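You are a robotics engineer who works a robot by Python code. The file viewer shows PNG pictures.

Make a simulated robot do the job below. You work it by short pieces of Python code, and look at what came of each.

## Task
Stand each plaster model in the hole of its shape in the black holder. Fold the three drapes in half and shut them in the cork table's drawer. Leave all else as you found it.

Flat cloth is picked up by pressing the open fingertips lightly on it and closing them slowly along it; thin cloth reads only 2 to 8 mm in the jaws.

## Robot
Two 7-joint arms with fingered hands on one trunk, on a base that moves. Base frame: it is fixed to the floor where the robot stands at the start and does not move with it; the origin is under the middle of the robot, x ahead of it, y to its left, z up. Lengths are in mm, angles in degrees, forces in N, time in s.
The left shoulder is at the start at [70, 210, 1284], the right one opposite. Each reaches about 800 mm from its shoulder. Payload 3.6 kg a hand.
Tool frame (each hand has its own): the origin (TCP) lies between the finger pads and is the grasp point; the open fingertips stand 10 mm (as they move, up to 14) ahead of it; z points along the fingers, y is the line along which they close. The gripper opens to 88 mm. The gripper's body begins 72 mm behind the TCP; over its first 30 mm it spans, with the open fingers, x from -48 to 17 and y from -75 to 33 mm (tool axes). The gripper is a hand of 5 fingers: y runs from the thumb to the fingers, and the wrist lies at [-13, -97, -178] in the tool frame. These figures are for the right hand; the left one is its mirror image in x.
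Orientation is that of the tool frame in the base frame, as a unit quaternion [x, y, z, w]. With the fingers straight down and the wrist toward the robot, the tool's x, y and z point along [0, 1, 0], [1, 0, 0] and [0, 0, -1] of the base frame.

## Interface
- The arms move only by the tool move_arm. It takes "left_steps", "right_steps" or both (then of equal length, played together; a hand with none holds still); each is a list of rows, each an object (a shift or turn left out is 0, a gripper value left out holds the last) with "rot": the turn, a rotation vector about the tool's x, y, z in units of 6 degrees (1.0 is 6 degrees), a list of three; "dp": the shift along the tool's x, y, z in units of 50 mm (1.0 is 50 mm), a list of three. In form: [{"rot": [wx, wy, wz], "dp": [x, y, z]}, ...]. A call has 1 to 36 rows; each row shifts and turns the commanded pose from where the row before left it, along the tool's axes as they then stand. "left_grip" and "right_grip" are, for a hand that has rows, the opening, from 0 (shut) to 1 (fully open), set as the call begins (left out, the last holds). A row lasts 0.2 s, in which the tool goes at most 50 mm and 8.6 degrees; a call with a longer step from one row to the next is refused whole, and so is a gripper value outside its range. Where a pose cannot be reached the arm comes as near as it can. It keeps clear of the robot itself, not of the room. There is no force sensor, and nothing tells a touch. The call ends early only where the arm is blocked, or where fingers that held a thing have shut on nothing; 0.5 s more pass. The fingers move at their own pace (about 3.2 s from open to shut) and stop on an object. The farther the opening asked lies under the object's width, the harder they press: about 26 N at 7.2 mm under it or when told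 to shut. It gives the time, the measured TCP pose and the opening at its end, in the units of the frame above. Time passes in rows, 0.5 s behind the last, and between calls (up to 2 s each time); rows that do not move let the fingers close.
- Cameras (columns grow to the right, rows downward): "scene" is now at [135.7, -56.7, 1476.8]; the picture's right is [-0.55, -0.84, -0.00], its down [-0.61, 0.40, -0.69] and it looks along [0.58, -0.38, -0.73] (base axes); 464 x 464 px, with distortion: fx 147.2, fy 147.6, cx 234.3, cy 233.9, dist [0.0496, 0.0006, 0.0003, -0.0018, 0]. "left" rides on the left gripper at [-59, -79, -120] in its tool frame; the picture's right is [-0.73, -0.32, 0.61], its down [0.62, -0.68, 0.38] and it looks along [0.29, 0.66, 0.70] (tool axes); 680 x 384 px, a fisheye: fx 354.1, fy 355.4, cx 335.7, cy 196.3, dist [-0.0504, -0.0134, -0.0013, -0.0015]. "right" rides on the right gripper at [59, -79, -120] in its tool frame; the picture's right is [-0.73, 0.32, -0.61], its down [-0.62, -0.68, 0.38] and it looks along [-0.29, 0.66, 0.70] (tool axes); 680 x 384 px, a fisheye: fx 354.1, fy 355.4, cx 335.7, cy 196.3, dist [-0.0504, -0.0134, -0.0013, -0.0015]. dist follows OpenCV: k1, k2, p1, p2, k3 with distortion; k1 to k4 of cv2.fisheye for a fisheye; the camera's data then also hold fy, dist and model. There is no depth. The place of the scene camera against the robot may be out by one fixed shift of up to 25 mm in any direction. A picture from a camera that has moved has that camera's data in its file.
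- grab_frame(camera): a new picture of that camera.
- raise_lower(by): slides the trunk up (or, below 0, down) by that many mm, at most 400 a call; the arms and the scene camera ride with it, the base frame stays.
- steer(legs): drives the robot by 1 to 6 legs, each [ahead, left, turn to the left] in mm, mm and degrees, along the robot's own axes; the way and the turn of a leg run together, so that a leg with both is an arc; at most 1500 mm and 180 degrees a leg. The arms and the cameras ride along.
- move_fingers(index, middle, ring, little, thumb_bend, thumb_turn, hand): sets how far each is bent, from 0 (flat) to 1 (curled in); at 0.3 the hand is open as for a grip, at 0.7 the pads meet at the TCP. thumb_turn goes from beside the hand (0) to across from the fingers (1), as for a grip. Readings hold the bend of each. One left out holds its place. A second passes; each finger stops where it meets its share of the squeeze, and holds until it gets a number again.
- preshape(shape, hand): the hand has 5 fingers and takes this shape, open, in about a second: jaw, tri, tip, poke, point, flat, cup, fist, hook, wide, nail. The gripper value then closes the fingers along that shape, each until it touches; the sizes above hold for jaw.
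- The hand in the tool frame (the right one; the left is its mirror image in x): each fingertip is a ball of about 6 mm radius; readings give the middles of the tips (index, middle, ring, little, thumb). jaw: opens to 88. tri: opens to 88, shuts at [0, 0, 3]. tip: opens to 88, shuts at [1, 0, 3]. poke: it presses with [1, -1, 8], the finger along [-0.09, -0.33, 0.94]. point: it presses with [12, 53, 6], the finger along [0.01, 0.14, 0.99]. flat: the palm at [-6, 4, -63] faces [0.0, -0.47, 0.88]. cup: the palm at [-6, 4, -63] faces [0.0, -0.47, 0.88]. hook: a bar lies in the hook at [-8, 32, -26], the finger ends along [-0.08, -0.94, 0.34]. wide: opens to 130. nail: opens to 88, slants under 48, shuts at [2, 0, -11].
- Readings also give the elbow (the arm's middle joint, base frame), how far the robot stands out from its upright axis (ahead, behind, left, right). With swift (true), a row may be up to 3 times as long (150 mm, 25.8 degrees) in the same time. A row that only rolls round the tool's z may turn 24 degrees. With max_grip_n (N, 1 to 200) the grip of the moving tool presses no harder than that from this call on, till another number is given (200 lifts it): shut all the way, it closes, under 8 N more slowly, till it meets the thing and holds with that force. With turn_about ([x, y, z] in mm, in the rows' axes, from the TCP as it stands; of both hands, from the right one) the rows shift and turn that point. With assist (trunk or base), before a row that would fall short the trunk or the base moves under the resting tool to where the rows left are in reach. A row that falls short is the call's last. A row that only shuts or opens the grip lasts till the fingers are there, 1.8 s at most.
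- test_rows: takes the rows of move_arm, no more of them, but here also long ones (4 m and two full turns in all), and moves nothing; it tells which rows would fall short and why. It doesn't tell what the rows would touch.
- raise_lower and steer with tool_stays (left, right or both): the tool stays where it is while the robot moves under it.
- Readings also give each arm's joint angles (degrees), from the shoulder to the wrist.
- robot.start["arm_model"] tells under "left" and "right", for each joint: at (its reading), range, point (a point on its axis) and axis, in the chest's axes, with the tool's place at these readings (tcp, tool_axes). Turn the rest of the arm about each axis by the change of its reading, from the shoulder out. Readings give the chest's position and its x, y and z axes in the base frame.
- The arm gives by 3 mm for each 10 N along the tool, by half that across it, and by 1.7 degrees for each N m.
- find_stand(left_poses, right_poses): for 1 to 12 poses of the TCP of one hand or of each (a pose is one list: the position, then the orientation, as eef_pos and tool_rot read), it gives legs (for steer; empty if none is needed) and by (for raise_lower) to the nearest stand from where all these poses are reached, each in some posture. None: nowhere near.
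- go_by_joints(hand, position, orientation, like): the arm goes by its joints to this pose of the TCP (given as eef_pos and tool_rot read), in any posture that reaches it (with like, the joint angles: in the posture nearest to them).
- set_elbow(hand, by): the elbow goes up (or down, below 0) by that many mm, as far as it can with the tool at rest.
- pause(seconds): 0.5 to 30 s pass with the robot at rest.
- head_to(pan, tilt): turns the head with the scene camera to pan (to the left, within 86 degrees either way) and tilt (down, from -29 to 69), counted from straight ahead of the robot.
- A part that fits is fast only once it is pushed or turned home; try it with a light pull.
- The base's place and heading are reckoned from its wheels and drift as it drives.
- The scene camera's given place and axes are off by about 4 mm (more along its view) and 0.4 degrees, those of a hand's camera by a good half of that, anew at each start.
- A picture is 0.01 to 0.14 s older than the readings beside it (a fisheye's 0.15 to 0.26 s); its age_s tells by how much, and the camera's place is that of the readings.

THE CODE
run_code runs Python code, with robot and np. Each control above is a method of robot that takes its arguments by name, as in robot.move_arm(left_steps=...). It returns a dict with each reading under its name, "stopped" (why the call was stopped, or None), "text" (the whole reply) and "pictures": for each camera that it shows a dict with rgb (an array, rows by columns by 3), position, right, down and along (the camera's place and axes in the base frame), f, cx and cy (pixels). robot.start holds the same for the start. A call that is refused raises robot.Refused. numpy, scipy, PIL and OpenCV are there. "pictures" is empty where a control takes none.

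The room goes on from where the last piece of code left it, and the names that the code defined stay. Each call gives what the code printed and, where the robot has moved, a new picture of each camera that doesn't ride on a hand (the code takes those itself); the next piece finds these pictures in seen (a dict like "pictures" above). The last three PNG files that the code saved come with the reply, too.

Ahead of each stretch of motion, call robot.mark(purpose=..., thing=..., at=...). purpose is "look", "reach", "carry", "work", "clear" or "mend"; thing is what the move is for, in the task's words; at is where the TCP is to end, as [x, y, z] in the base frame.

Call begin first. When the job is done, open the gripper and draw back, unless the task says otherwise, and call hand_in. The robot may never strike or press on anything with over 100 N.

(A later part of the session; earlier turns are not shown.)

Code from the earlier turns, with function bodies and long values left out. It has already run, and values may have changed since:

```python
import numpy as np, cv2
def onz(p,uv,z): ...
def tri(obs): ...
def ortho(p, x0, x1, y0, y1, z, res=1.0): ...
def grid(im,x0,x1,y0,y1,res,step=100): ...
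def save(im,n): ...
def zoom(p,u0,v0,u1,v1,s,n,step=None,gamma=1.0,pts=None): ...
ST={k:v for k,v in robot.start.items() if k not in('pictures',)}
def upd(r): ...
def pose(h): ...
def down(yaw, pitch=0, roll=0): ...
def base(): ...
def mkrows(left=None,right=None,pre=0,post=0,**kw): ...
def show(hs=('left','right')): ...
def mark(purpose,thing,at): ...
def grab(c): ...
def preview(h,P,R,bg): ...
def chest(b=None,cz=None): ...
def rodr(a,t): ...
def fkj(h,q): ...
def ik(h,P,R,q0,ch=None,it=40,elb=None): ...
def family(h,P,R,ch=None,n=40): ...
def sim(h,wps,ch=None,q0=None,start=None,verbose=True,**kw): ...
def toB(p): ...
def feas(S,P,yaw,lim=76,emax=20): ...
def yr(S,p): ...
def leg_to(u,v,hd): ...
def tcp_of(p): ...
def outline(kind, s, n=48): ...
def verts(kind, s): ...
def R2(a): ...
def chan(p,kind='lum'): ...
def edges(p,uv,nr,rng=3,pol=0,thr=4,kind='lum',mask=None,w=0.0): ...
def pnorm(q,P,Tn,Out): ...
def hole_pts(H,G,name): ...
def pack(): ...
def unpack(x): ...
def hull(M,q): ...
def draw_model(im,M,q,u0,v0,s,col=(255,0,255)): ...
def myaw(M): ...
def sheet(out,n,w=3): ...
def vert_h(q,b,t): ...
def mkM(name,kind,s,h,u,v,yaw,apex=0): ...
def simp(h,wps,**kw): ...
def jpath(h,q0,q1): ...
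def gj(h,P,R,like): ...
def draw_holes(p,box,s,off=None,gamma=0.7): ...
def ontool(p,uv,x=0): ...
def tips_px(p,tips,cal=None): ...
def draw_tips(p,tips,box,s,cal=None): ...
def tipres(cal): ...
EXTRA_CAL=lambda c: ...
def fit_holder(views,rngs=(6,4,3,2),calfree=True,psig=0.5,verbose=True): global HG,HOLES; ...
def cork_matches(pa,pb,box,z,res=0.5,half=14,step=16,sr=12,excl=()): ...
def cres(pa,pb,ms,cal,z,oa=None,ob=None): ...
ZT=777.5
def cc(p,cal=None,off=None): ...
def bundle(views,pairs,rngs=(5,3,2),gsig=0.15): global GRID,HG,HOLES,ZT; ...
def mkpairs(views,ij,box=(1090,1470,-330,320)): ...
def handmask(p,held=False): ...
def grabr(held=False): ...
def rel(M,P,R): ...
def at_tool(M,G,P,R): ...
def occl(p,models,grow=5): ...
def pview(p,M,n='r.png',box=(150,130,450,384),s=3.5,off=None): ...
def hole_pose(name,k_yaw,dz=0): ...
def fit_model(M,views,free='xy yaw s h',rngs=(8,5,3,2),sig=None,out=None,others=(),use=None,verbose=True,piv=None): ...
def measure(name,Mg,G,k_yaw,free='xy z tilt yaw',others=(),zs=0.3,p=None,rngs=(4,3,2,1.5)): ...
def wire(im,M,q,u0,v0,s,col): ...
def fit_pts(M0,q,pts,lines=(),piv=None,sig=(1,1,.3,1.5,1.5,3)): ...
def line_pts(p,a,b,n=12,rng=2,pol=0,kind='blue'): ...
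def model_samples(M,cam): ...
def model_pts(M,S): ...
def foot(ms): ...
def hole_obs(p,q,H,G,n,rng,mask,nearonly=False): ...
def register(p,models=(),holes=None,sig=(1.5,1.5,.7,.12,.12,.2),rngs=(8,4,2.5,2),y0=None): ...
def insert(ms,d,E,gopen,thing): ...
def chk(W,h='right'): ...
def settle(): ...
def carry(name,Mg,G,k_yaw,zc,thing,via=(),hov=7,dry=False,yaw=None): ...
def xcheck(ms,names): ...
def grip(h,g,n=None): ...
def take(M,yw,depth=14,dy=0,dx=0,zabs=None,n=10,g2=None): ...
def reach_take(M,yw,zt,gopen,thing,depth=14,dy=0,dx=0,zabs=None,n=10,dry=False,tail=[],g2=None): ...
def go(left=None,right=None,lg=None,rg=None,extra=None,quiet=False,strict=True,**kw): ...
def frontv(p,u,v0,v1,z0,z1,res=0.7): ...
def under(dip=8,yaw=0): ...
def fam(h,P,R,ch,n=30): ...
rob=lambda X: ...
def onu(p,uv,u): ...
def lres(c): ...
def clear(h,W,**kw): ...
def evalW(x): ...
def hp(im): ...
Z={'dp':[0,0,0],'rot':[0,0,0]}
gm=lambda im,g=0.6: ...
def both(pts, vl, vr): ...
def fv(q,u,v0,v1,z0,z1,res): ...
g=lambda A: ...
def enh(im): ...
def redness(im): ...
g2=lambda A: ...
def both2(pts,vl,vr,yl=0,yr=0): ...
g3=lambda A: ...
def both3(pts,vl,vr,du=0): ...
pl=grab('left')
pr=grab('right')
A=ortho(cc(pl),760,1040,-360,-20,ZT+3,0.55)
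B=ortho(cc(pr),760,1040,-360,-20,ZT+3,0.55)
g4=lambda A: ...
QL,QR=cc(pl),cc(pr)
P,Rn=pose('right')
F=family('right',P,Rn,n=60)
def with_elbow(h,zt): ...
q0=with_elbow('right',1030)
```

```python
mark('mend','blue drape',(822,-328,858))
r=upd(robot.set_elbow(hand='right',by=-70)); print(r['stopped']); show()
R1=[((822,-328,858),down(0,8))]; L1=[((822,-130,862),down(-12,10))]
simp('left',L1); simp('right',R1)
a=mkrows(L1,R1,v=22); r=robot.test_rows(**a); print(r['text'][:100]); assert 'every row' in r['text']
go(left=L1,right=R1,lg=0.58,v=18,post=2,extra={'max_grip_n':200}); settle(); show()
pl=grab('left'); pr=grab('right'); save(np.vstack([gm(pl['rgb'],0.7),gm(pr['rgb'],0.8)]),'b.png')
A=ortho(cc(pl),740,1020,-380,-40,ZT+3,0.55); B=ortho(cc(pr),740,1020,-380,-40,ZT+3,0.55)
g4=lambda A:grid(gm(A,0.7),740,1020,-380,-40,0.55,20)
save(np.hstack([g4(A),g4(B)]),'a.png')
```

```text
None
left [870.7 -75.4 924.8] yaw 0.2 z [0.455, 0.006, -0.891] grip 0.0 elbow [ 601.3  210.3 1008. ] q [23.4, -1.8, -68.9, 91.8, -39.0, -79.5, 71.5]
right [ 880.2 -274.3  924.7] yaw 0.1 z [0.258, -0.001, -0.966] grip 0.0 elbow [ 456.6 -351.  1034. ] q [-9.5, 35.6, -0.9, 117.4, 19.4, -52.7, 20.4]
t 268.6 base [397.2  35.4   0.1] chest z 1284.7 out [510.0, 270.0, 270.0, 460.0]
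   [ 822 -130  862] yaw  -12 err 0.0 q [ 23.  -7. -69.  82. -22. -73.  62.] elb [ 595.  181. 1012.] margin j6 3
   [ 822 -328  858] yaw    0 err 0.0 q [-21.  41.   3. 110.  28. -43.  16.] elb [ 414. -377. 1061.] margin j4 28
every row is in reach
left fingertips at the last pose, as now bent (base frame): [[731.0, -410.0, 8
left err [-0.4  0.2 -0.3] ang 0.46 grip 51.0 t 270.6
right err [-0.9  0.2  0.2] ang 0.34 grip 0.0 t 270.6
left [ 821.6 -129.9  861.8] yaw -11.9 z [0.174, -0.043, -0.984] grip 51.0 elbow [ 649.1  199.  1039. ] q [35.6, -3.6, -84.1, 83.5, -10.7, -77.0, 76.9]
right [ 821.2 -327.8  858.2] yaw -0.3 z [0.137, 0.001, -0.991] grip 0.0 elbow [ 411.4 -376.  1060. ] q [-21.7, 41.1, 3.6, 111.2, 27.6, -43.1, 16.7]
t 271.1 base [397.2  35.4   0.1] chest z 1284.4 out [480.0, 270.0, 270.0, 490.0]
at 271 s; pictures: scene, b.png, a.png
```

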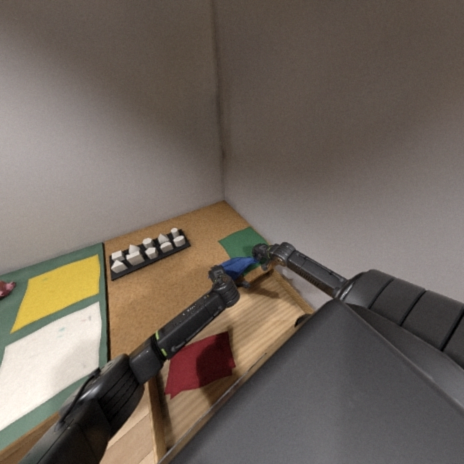

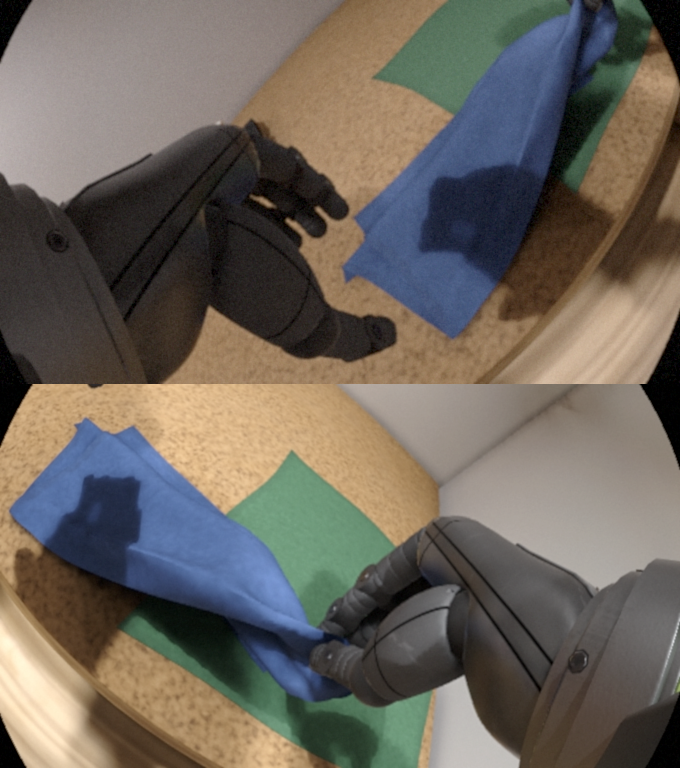

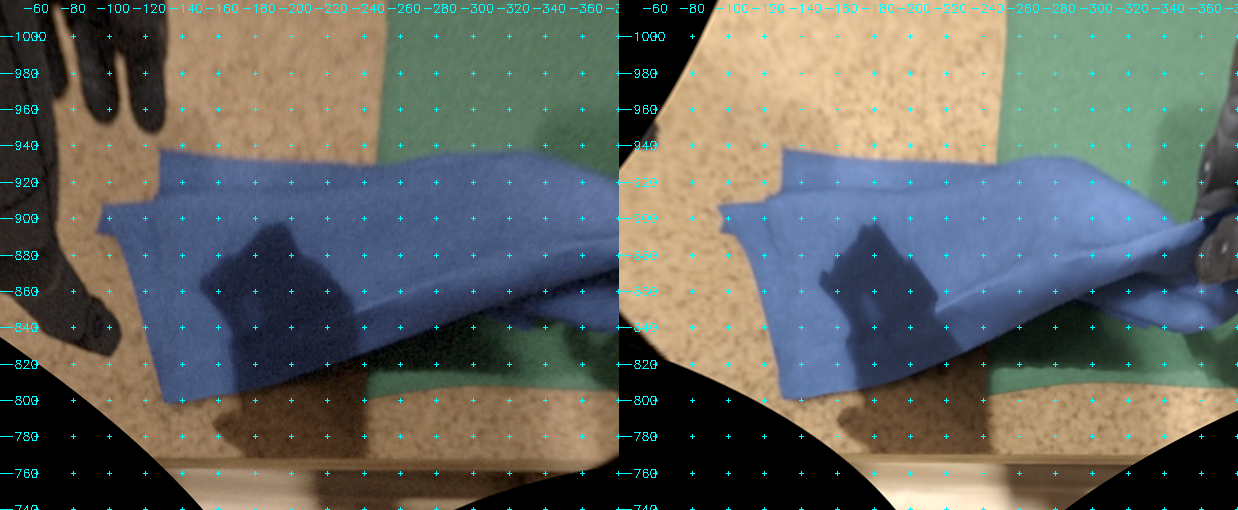

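```python
Rl=down(-8,2)
W=[((812,-159,812),Rl,10),((812,-159,789),Rl)]
simp('left',W)
r=robot.test_rows(**mkrows(W,None,v=20)); print(r['text'][:100]); assert 'every row' in r['text']
mark('mend','blue drape',(812,-159,789))
go(left=W,lg=0.35,vs=[20,7],post=0); print(ST['left_fingertips'])
pl=grab('left'); pr=grab('right'); save(np.vstack([gm(pl['rgb'],0.6),gm(pr['rgb'],0.8)]),'b.png')
```

```text
[ 812 -159  812] yaw   -8 err 0.0 q [ 34. -14. -83.  63.  -6. -72.  78.] elb [ 634.  144. 1046.] margin j6 6
   [ 812 -159  789] yaw   -8 err 0.0 q [ 33. -16. -84.  57.  -7. -67.  80.] elb [ 628.  136. 1045.] margin j2 7
every row is in reach
left fingertips at the last pose, as now bent (base frame): [[735.0, -447.0, 7
left err [ 0.2 -0.6  1.8] ang 0.11 grip 30.6 t 273.9
[[-5.8, 20.9, 2.5], [8.9, 20.9, 2.7], [23.7, 22.1, -0.2], [36.3, 23.5, -10.6], [0.0, -21.4, 3.3]]
at 274 s; pictures: scene, b.png
```

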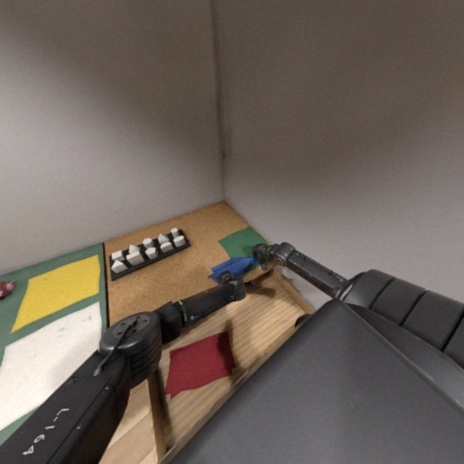

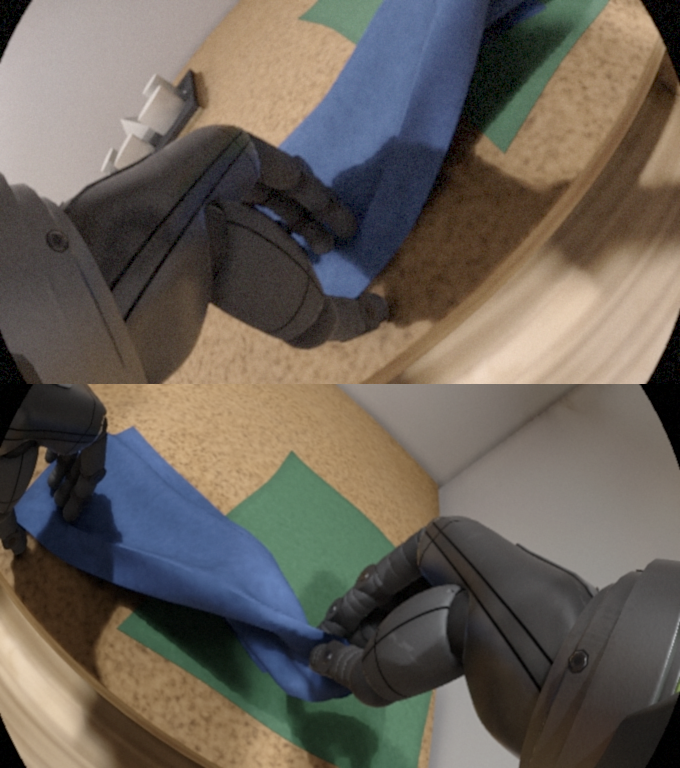

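```python
r=upd(robot.move_arm(left_steps=[Z],left_grip=0.0,max_grip_n=200))
print(r['stopped']); show(); print(ST['left_fingertips'],ST['right_fingertips'])
pl=grab('left'); pr=grab('right'); save(np.vstack([gm(pl['rgb'],0.6),gm(pr['rgb'],0.8)]),'b.png')
zoom(pl,260,170,480,384,4,'a.png',gamma=0.5); zoom(pr,0,40,200,240,4,'c.png',gamma=0.7)
```

```text
None
left [ 812.5 -159.4  790.4] yaw -8.0 z [0.036, -0.003, -0.999] grip 0.0 elbow [ 681.3  130.9 1093. ] q [49.8, -17.2, -109.7, 58.2, 15.7, -66.7, 98.3]
right [ 821.8 -327.4  858.2] yaw -0.3 z [0.14, 0.001, -0.99] grip 0.0 elbow [ 412.3 -375.6 1060. ] q [-21.5, 41.0, 3.5, 111.1, 27.5, -43.1, 16.7]
t 276.4 base [397.2  35.4   0.1] chest z 1284.6 out [450.0, 270.0, 280.0, 490.0]
[[-4.8, -2.2, 2.6], [9.7, -2.7, 3.0], [22.9, -0.9, -0.6], [36.3, -0.2, -10.6], [0.3, 4.7, -0.1]] [[4.4, 4.9, 2.9], [-9.2, -2.8, 3.4], [-23.4, -1.9, -0.2], [-36.7, 1.2, -10.2], [0.7, -6.5, 0.9]]
at 277 s; pictures: scene, b.png, a.png, c.png
```

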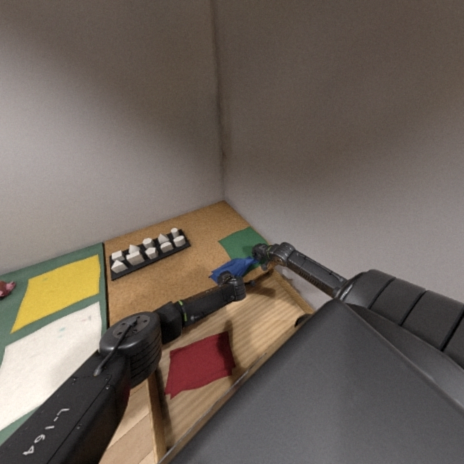

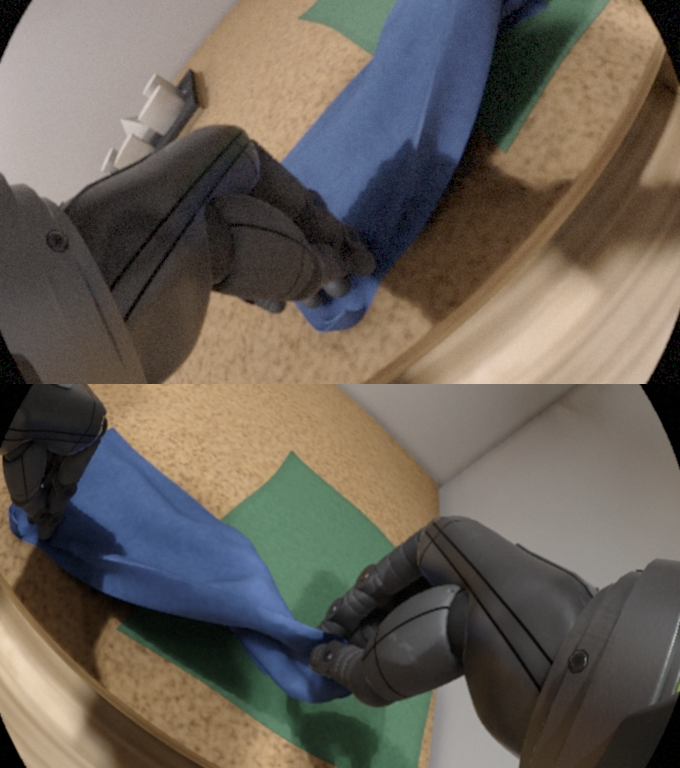

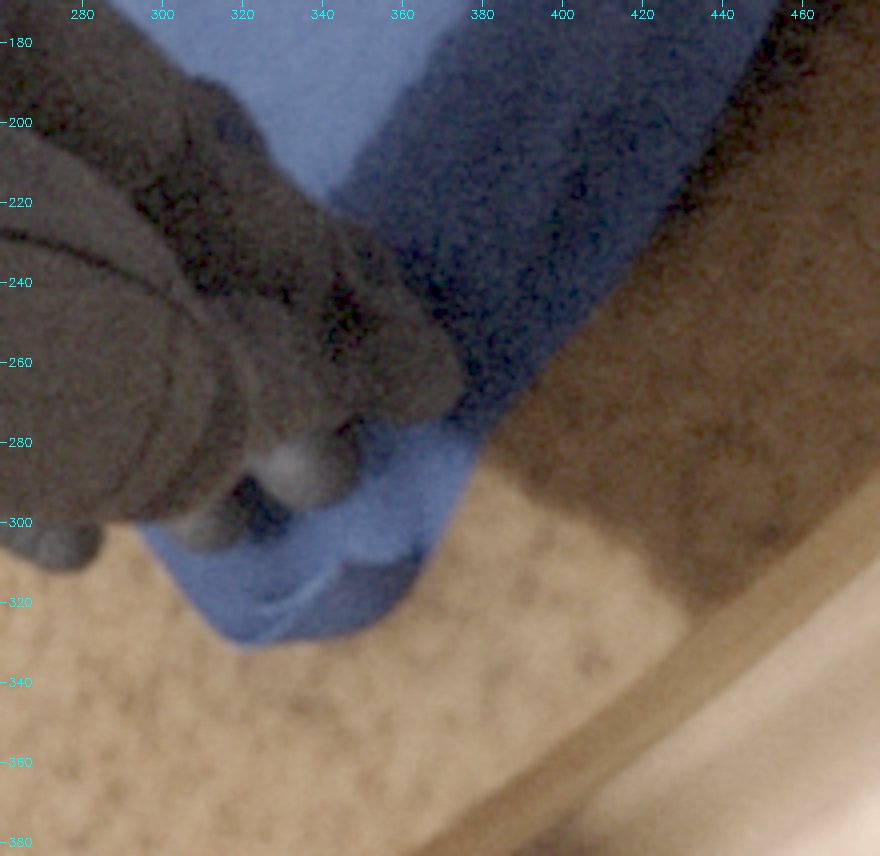

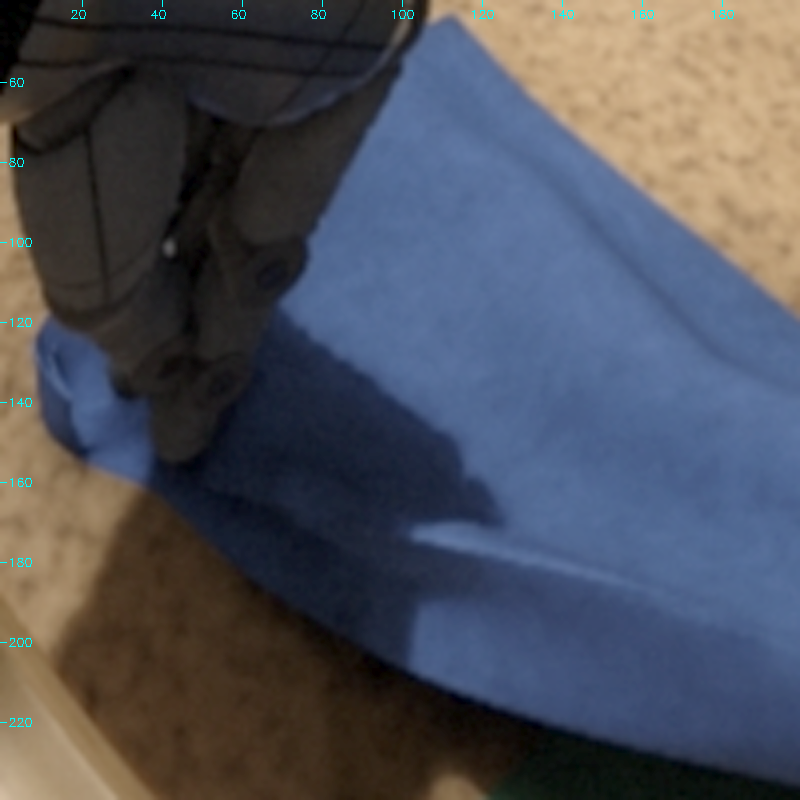

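```python
A=ortho(cc(pl),740,1020,-380,-40,ZT+3,0.55); B=ortho(cc(pr),740,1020,-380,-40,ZT+3,0.55)
save(np.hstack([g4(A),g4(B)]),'a.png')
for pt in(45,55):
    q=simp('left',[((795,-80,789),down(-8,2)),((779,-10,789),down(-8,2)),((770,-10,815),down(-5,10)),((722,-10,815),down(0,pt)),((757,-10,785),down(0,pt)),((757,-10,900),down(0,30))]); print()
simp('right',[((785,-185,850),down(0,12))])
```

```text
[795 -80 789] yaw   -8 err 0.3 q [  52.   -2. -112.   80.   12.  -72.  104.] elb [ 704.  211. 1089.] margin j2 8
   [779 -10 789] yaw   -8 err 0.0 q [  54.   10. -115.   95.    7.  -75.  107.] elb [ 709.  277. 1094.] margin j6 6
   [770 -10 815] yaw   -5 err 0.0 q [  76.   -9. -144.  100.   21.  -80.  144.] elb [ 753.  180. 1188.] margin j6 1
   [722 -10 815] yaw    0 err 113.8 q [  1.  10. -81.  84. -82. -78. 104.] elb [479. 271. 978.] margin j6 1
   [757 -10 785] yaw    0 err 0.0 q [  5.   7. -79.  73. -81. -75. 111.] elb [500. 254. 978.] margin j6 4
   [757 -10 900] yaw    0 err 0.1 q [  2.  11. -70. 110. -58. -78.  73.] elb [490. 278. 979.] margin j6 3

   [795 -80 789] yaw   -8 err 0.3 q [  52.   -2. -112.   80.   12.  -72.  104.] elb [ 704.  211. 1089.] margin j2 8
   [779 -10 789] yaw   -8 err 0.0 q [  54.   10. -115.   95.    7.  -75.  107.] elb [ 709.  277. 1094.] margin j6 6
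   [770 -10 815] yaw   -5 err 0.0 q [  76.   -9. -144.  100.   21.  -80.  144.] elb [ 753.  180. 1188.] margin j6 1
   [722 -10 815] yaw    0 err 100.4 q [ -1.   7. -79.  74. -95. -81. 113.] elb [471. 255. 977.] margin j6 0
   [757 -10 785] yaw    0 err 0.0 q [  4.   2. -78.  62. -94. -79. 121.] elb [494. 232. 978.] margin j6 1
   [757 -10 900] yaw    0 err 0.2 q [ -3.   9. -65. 110. -61. -73.  69.] elb [464. 268. 977.] margin j6 5

   [ 785 -185  850] yaw    0 err 0.0 q [-25.  19.  -7. 123.  -2. -48.  21.] elb [ 369. -269. 1009.] margin j4 21
at 277 s; pictures: a.png
```

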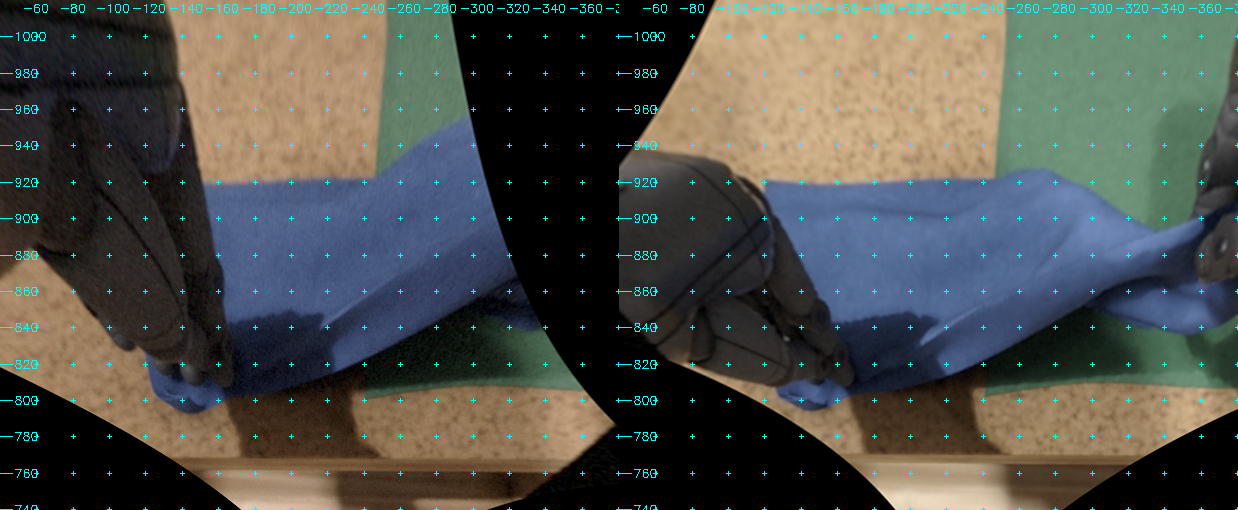

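```python
pL=pose('left')[0]
L=[((783,-25,pL[2]-0.5),down(-8,2))]; R=[((790,-195,858),down(0,10))]
a=mkrows(L,R,v=18,post=1); r=robot.test_rows(**a); print(r['text'][:100]); assert 'every row' in r['text']
mark('mend','blue drape',L[0][0])
go(left=L,right=R,v=18,post=1); show()
pl=grab('left'); pr=grab('right'); save(np.vstack([gm(pl['rgb'],0.6),gm(pr['rgb'],0.8)]),'b.png')
A=ortho(cc(pl),720,1000,-260,80,ZT+3,0.55); B=ortho(cc(pr),720,1000,-260,80,ZT+3,0.55)
g4=lambda A:grid(gm(A,0.7),720,1000,-260,80,0.55,20)
save(np.hstack([g4(A),g4(B)]),'a.png')
```

```text
every row is in reach
left fingertips at the last pose, as now bent (base frame): [[723.0, -295.0, 7
left err [-0.5  0.  -0.3] ang 0.15 grip 0.0 t 278.9
right err [-0.2 -0.7  0.1] ang 0.53 grip 0.0 t 278.9
left [782.5 -25.  789.6] yaw -8.1 z [0.036, -0.006, -0.999] grip 0.0 elbow [ 665.5  282.6 1049. ] q [40.4, 11.9, -98.4, 92.8, -0.9, -75.7, 92.2]
right [ 789.8 -195.7  858.1] yaw -0.1 z [0.165, -0.001, -0.986] grip 0.0 elbow [ 381.4 -284.7 1011. ] q [-23.6, 22.1, -6.2, 124.3, 1.8, -52.6, 21.7]
t 278.9 base [397.2  35.4   0.1] chest z 1284.2 out [420.0, 270.0, 300.0, 390.0]
at 279 s; pictures: scene, b.png, a.png
```

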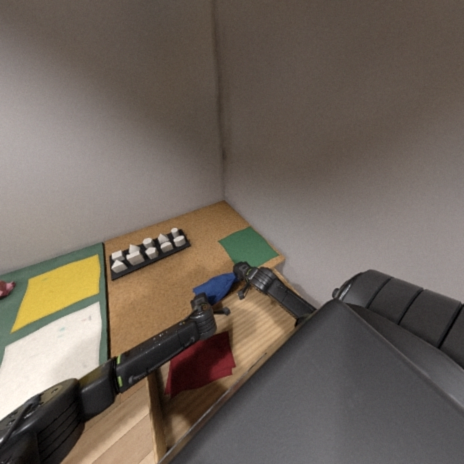

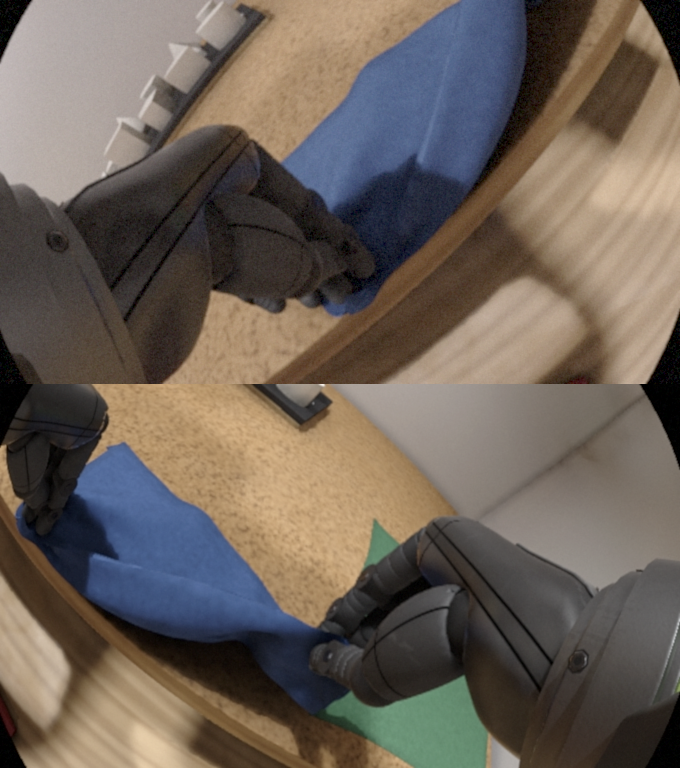

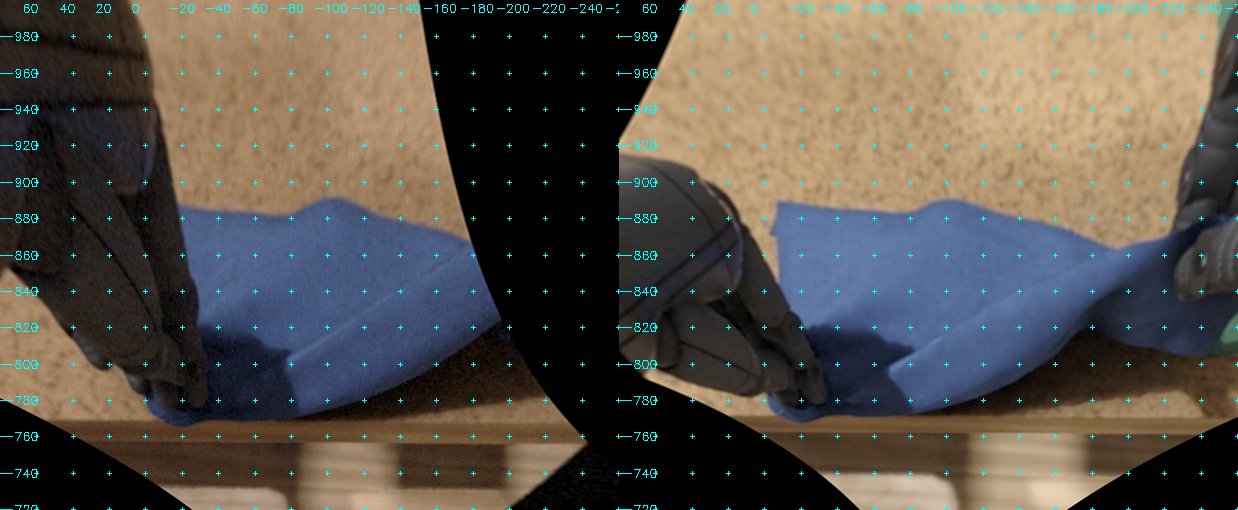

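```python
for yw in(-10,-20):
    W=[((778,-22,815),down(-10,8),15),((735,-12,835),down(yw,45)),((775,-26,800),down(yw,45)),((760,-30,900),down(yw/2,35))]
    simp('left',W); r=robot.test_rows(**mkrows(W,None,v=30)); print(r['text'][:200].split('left finger')[0])
simp('right',[((765,-172,905),down(0,15))])
```

```text
[778 -22 815] yaw  -10 err 0.0 q [  41.   14. -100.   99.   -7.  -79.   93.] elb [ 666.  294. 1052.] margin j6 2
   [735 -12 835] yaw  -10 err 0.2 q [ 16.  17. -96.  93. -70. -80. 103.] elb [547. 309. 992.] margin j6 1
   [775 -26 800] yaw  -10 err 0.0 q [ 18.  11. -94.  79. -69. -75. 111.] elb [563. 279. 992.] margin j6 3
   [760 -30 900] yaw   -5 err 0.1 q [ 11.  12. -80. 107. -57. -79.  79.] elb [530. 287. 984.] margin j6 2
every row is in reach

   [778 -22 815] yaw  -10 err 0.0 q [  41.   14. -100.   99.   -7.  -79.   93.] elb [ 666.  294. 1052.] margin j6 2
   [735 -12 835] yaw  -20 err 0.0 q [  29.   20. -111.   97.  -63.  -81.  109.] elb [ 605.  326. 1019.] margin j6 0
   [775 -26 800] yaw  -20 err 0.0 q [  30.   14. -109.   83.  -62.  -75.  117.] elb [ 613.  297. 1016.] margin j6 3
   [760 -30 900] yaw  -10 err 0.1 q [ 19.  16. -88. 109. -51. -81.  83.] elb [569. 306. 998.] margin j6 0
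every row is in reach

   [ 765 -172  905] yaw    0 err 0.0 q [-30.  19.  -6. 135.  -5. -53.  23.] elb [ 347. -270. 1019.] margin j4 9
at 279 s; pictures: scene
```

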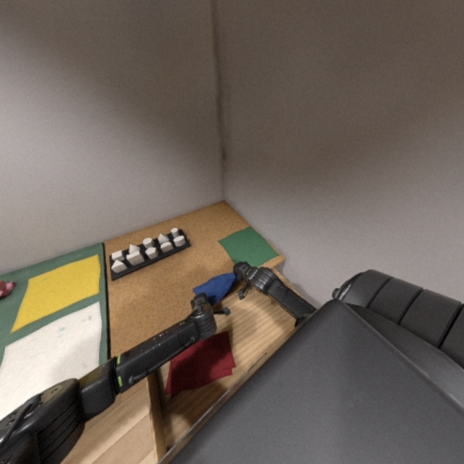

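```python
L=[((778,-22,815),down(-10,8),15),((732,-14,832),down(-10,45))]; R=[((785,-192,865),down(0,11),15),((762,-174,900),down(0,15))]
a=mkrows(L,R,v=20,w=6,post=2); r=robot.test_rows(**a); print(r['text'][:100]); assert 'every row' in r['text']
mark('mend','blue drape',L[-1][0])
go(left=L,right=R,lg=0.5,v=20,w=6,post=2,extra={'max_grip_n':200}); settle(); show()
pl=grab('left'); pr=grab('right'); save(np.vstack([gm(pl['rgb'],0.6),gm(pr['rgb'],0.8)]),'b.png')
ps=grab('scene'); zoom(ps,160,240,280,360,8,'a.png')
```

```text
every row is in reach
left fingertips at the last pose, as now bent (base frame): [[681.0, -268.0, 8
left err [ 0.5  0.3 -0.9] ang 0.42 grip 43.2 t 281.9
right err [-0.7 -0.  -0.3] ang 0.34 grip 0.0 t 281.9
left [732.8 -14.  830.9] yaw -10.0 z [0.691, -0.12, -0.713] grip 43.2 elbow [548.4 306.  993. ] q [15.6, 16.3, -96.3, 92.4, -69.5, -80.8, 104.0]
right [ 761.3 -174.   899.7] yaw 0.2 z [0.263, -0.0, -0.965] grip 0.0 elbow [ 340.5 -268.8 1022. ] q [-31.7, 18.9, -6.2, 135.1, -5.4, -50.8, 22.6]
t 282.4 base [397.2  35.4   0.1] chest z 1284.6 out [390.0, 270.0, 330.0, 370.0]
at 282 s; pictures: scene, b.png, a.png
```

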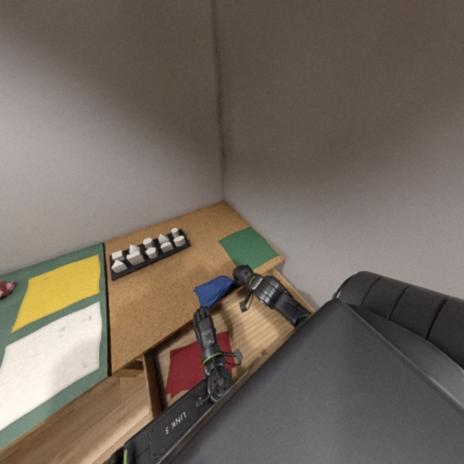

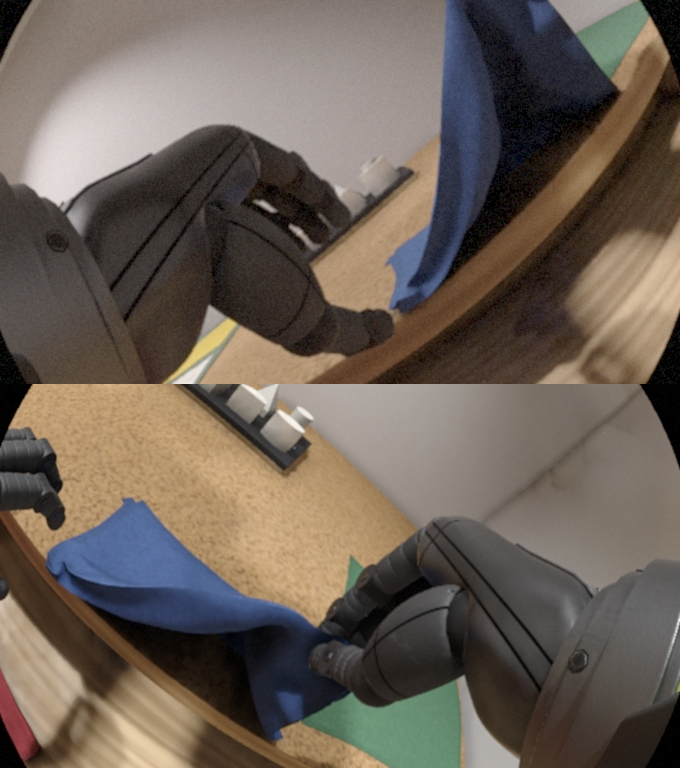

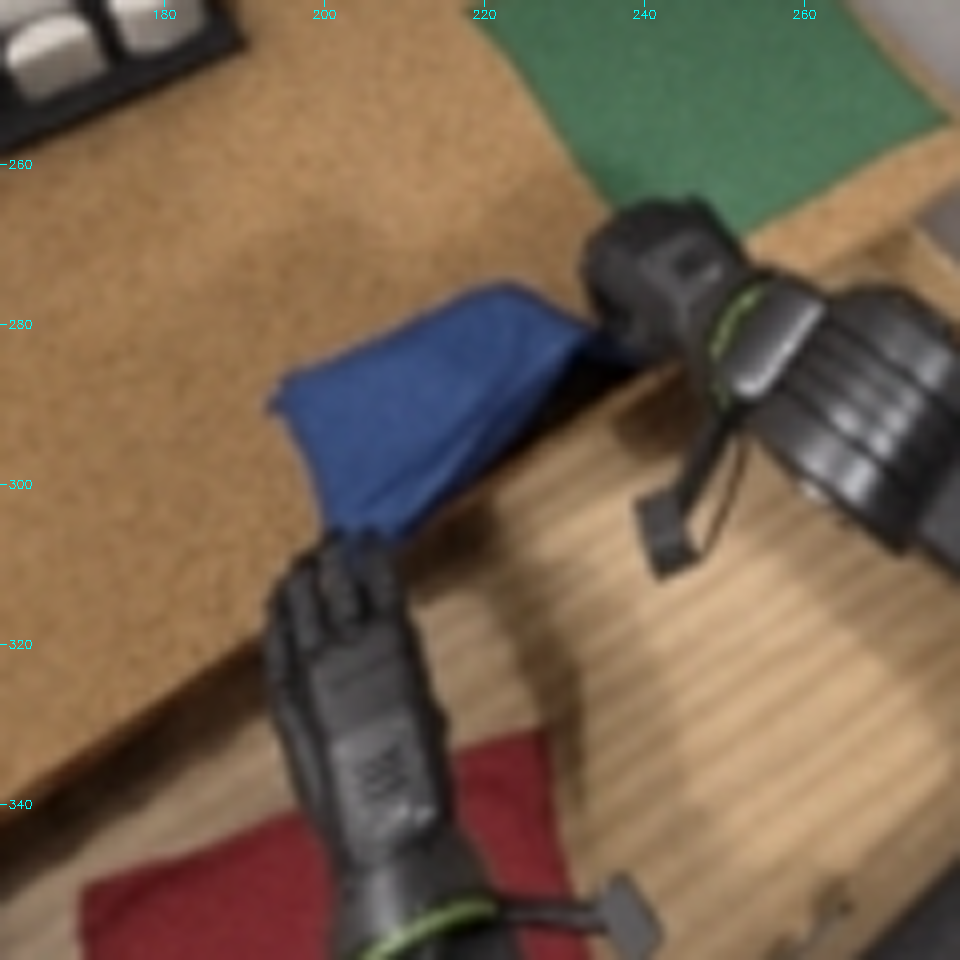

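```python
zoom(pl,350,120,540,340,5,'a.png',gamma=0.55)
zoom(pr,30,100,270,280,5,'b.png',gamma=0.7)
QL,QR=cc(pl),cc(pr); print(QL['position'],QR['position'])
save(np.hstack([fv(QL,770,-230,30,750,930,0.45),fv(QR,770,-230,30,750,930,0.45)]),'c.png')
```

```text
[585.9 -47.7 862.2] [ 651.8 -111.7  995. ]
at 282 s; pictures: a.png, b.png, c.png
```

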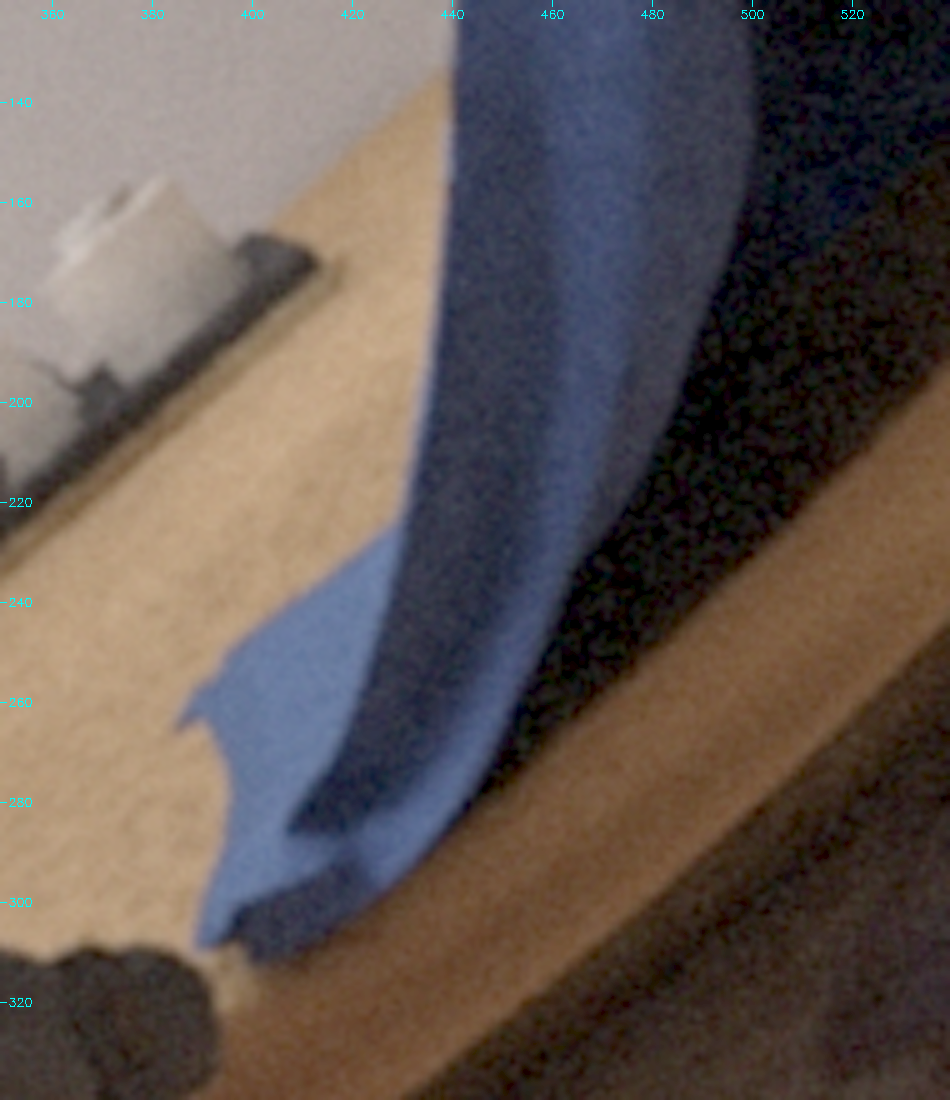

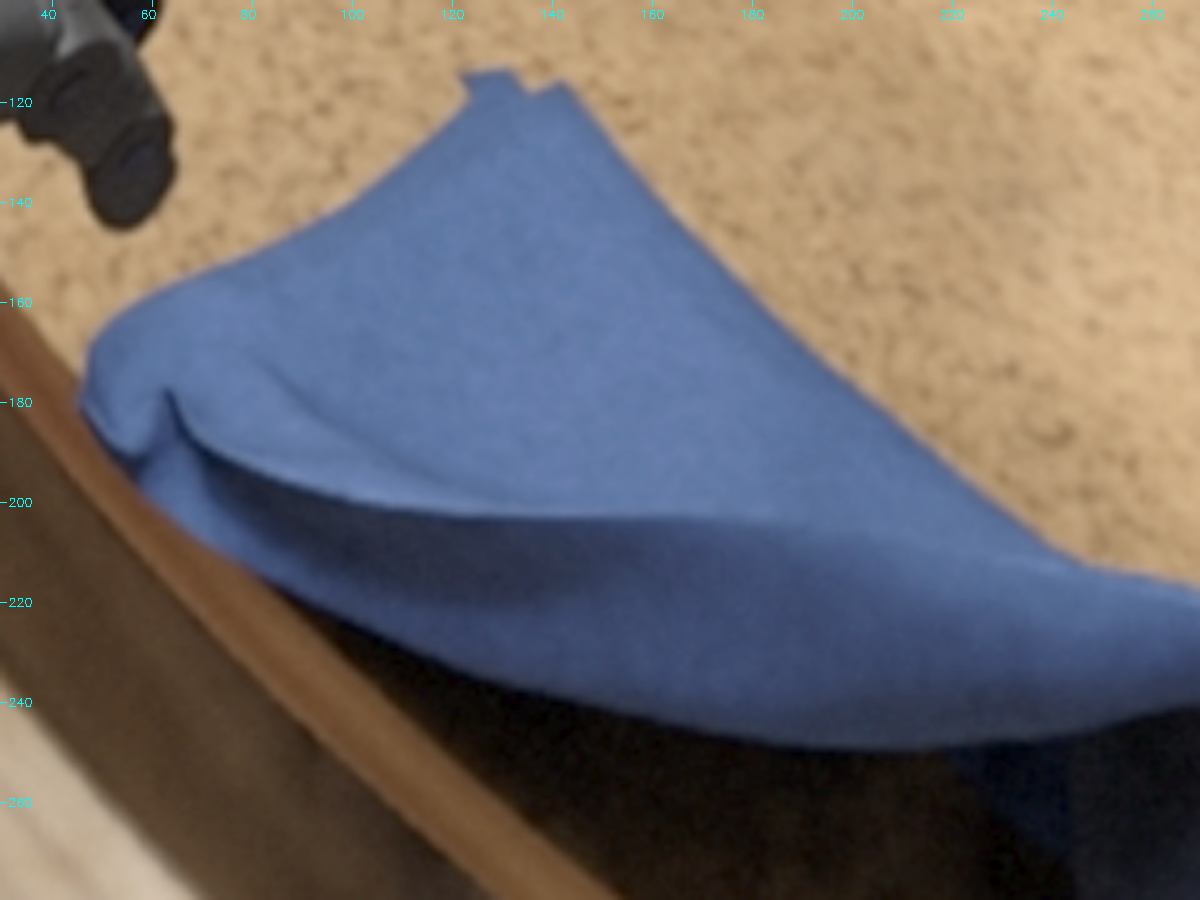

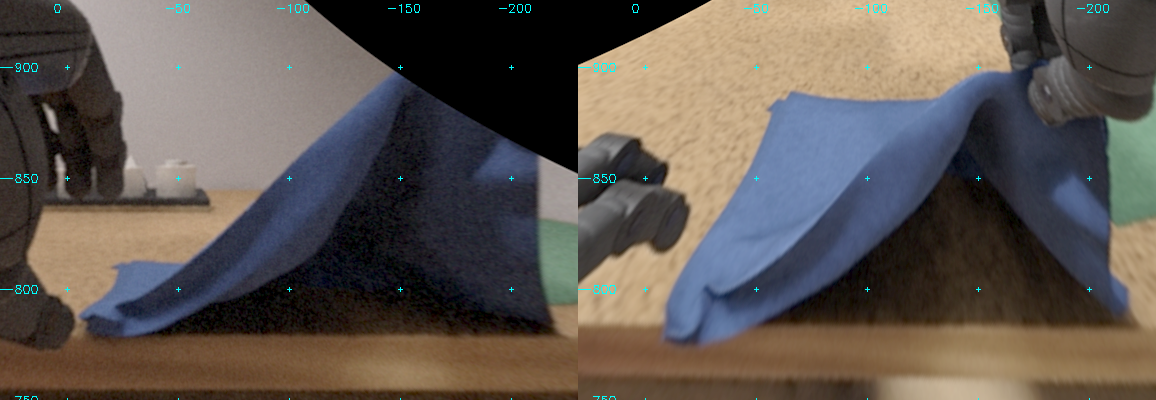

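```python
Rl=down(-10,45)
W=[((752,-28,798),Rl,15),((776,-32,777),Rl,5),((776,-32,762),Rl)]
simp('left',W+[((748,-32,762),Rl),((756,-33,788),Rl)]); r=robot.test_rows(**mkrows(W,None,v=20)); print(r['text'][:200].split('left finger')[0]); assert 'every row' in r['text']
mark('mend','blue drape',W[-1][0])
go(left=W,lg=0.68,vs=[14,12,6],post=0); print(ST['left_fingertips'])
pl=grab('left'); pr=grab('right'); save(np.vstack([gm(pl['rgb'],0.6),gm(pr['rgb'],0.8)]),'b.png')
P,R_=pose('left'); print(np.round(P+np.array(ST['left_fingertips'])@R_.T,1))
```

```text
[752 -28 798] yaw  -10 err 0.0 q [ 17.  11. -96.  80. -70. -77. 111.] elb [553. 278. 990.] margin j6 2
   [776 -32 777] yaw  -10 err 0.0 q [ 18.   7. -95.  71. -69. -74. 116.] elb [561. 260. 991.] margin j6 7
   [776 -32 762] yaw  -10 err 0.0 q [ 18.   6. -96.  65. -70. -74. 119.] elb [559. 250. 990.] margin j6 7
   [748 -32 762] yaw  -10 err 0.0 q [ 15.   6. -97.  68. -72. -76. 118.] elb [546. 254. 986.] margin j6 5
   [756 -33 788] yaw  -10 err 0.0 q [ 17.   9. -96.  76. -70. -77. 113.] elb [553. 268. 989.] margin j6 4
every row is in reach

left err [ 0.  -0.2  1.3] ang 0.22 grip 61.8 t 284.6
[[-5.3, 36.7, 4.0], [10.3, 36.3, 2.9], [22.5, 35.2, 1.5], [35.2, 38.3, -11.3], [-1.1, -37.9, 2.9]]
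[[803.4 -42.4 786.5]
 [805.  -26.8 787. ]
 [805.4 -14.5 787.1]
 [800.8  -0.8 798.3]
 [751.5 -29.1 734.4]]
at 285 s; pictures: scene, b.png
```

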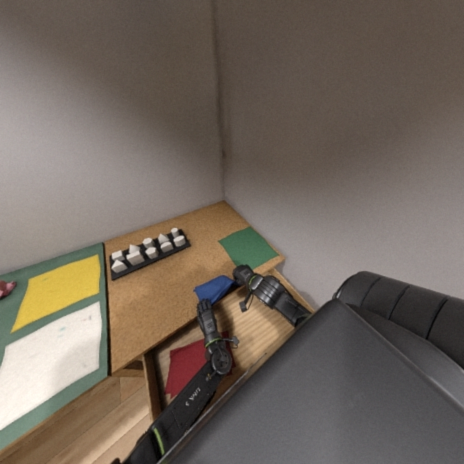

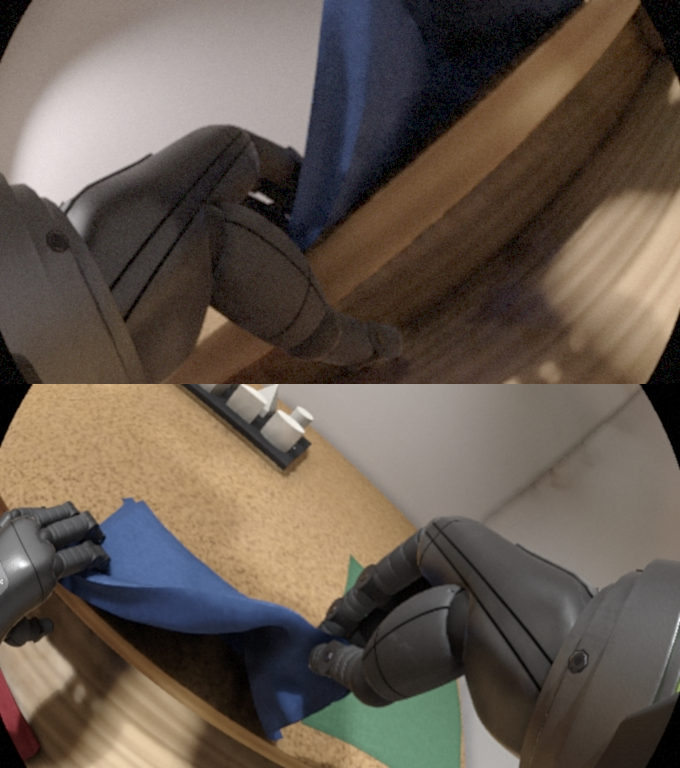

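```python
pL,RL=pose('left'); pR,RR=pose('right')
mark('mend','blue drape',pL+[-28,0,-0.7])
go(left=[(pL+[-28,0,-0.7],RL)],right=[(pR+[-24,0,-4],RR)],v=7,post=1)
pl=grab('left'); pr=grab('right'); save(np.vstack([gm(pl['rgb'],0.6),gm(pr['rgb'],0.8)]),'b.png')
P,R_=pose('left'); print(np.round(P+np.array(ST['left_fingertips'])@R_.T,1))
zoom(pr,0,100,200,300,5,'a.png',gamma=0.7)
```

```text
left err [-0.5  0.2  0.4] ang 0.23 grip 62.1 t 287.3
right err [-0.1  0.3 -0.3] ang 0.00 grip 0.0 t 287.3
[[774.9 -42.1 786.3]
 [777.1 -27.9 786. ]
 [776.8 -14.2 786.9]
 [772.2  -0.5 798.1]
 [723.1 -29.  734. ]]
at 287 s; pictures: scene, b.png, a.png
```

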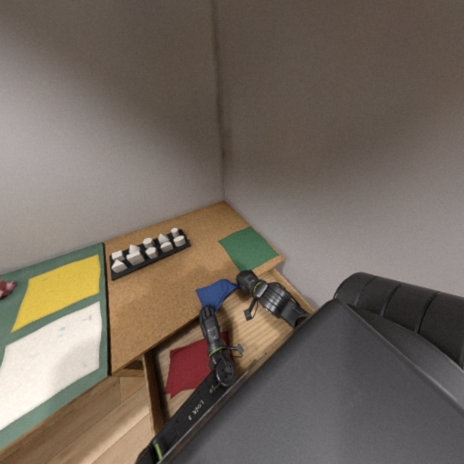

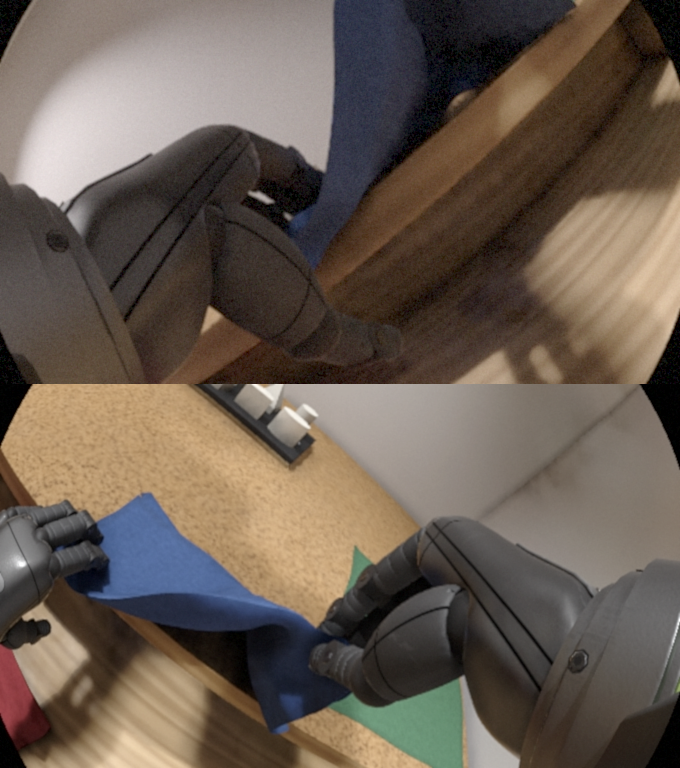

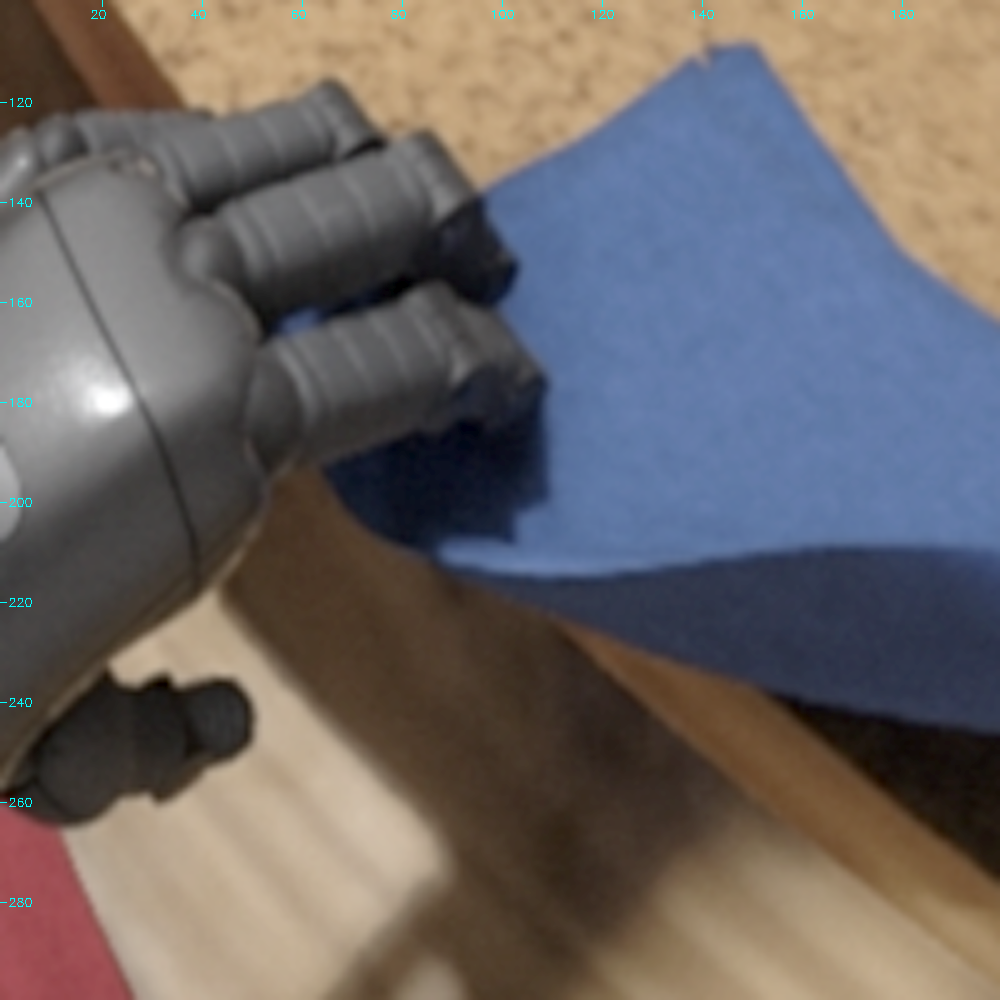

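```python
QL,QR=cc(pl),cc(pr)
for z in(775,785): print(z,np.round(onz(QR,np.array([[65,194],[72,205],[85,210],[113,224],[57,165],[150,109]]),z)))
im=zoom(pl,260,150,420,310,6,None,gamma=0.45)
save(im,'a.png')
for u in(745,755,765): print(u,np.round(onu(QL,np.array([[312,268],[322,262],[340,232],[360,198]]),u)))
```

```text
775 [[751. -28. 775.]
 [749. -38. 775.]
 [754. -48. 775.]
 [762. -71. 775.]
 [763.  -5. 775.]
 [883. -16. 775.]]
785 [[745. -32. 785.]
 [743. -42. 785.]
 [748. -51. 785.]
 [756. -73. 785.]
 [757. -10. 785.]
 [872. -21. 785.]]
745 [[745. -20. 773.]
 [745. -25. 772.]
 [745. -39. 777.]
 [745. -55. 782.]]
755 [[755. -16. 771.]
 [755. -22. 770.]
 [755. -37. 776.]
 [755. -54. 781.]]
765 [[765. -13. 770.]
 [765. -19. 769.]
 [765. -36. 774.]
 [765. -53. 781.]]
at 287 s; pictures: a.png
```

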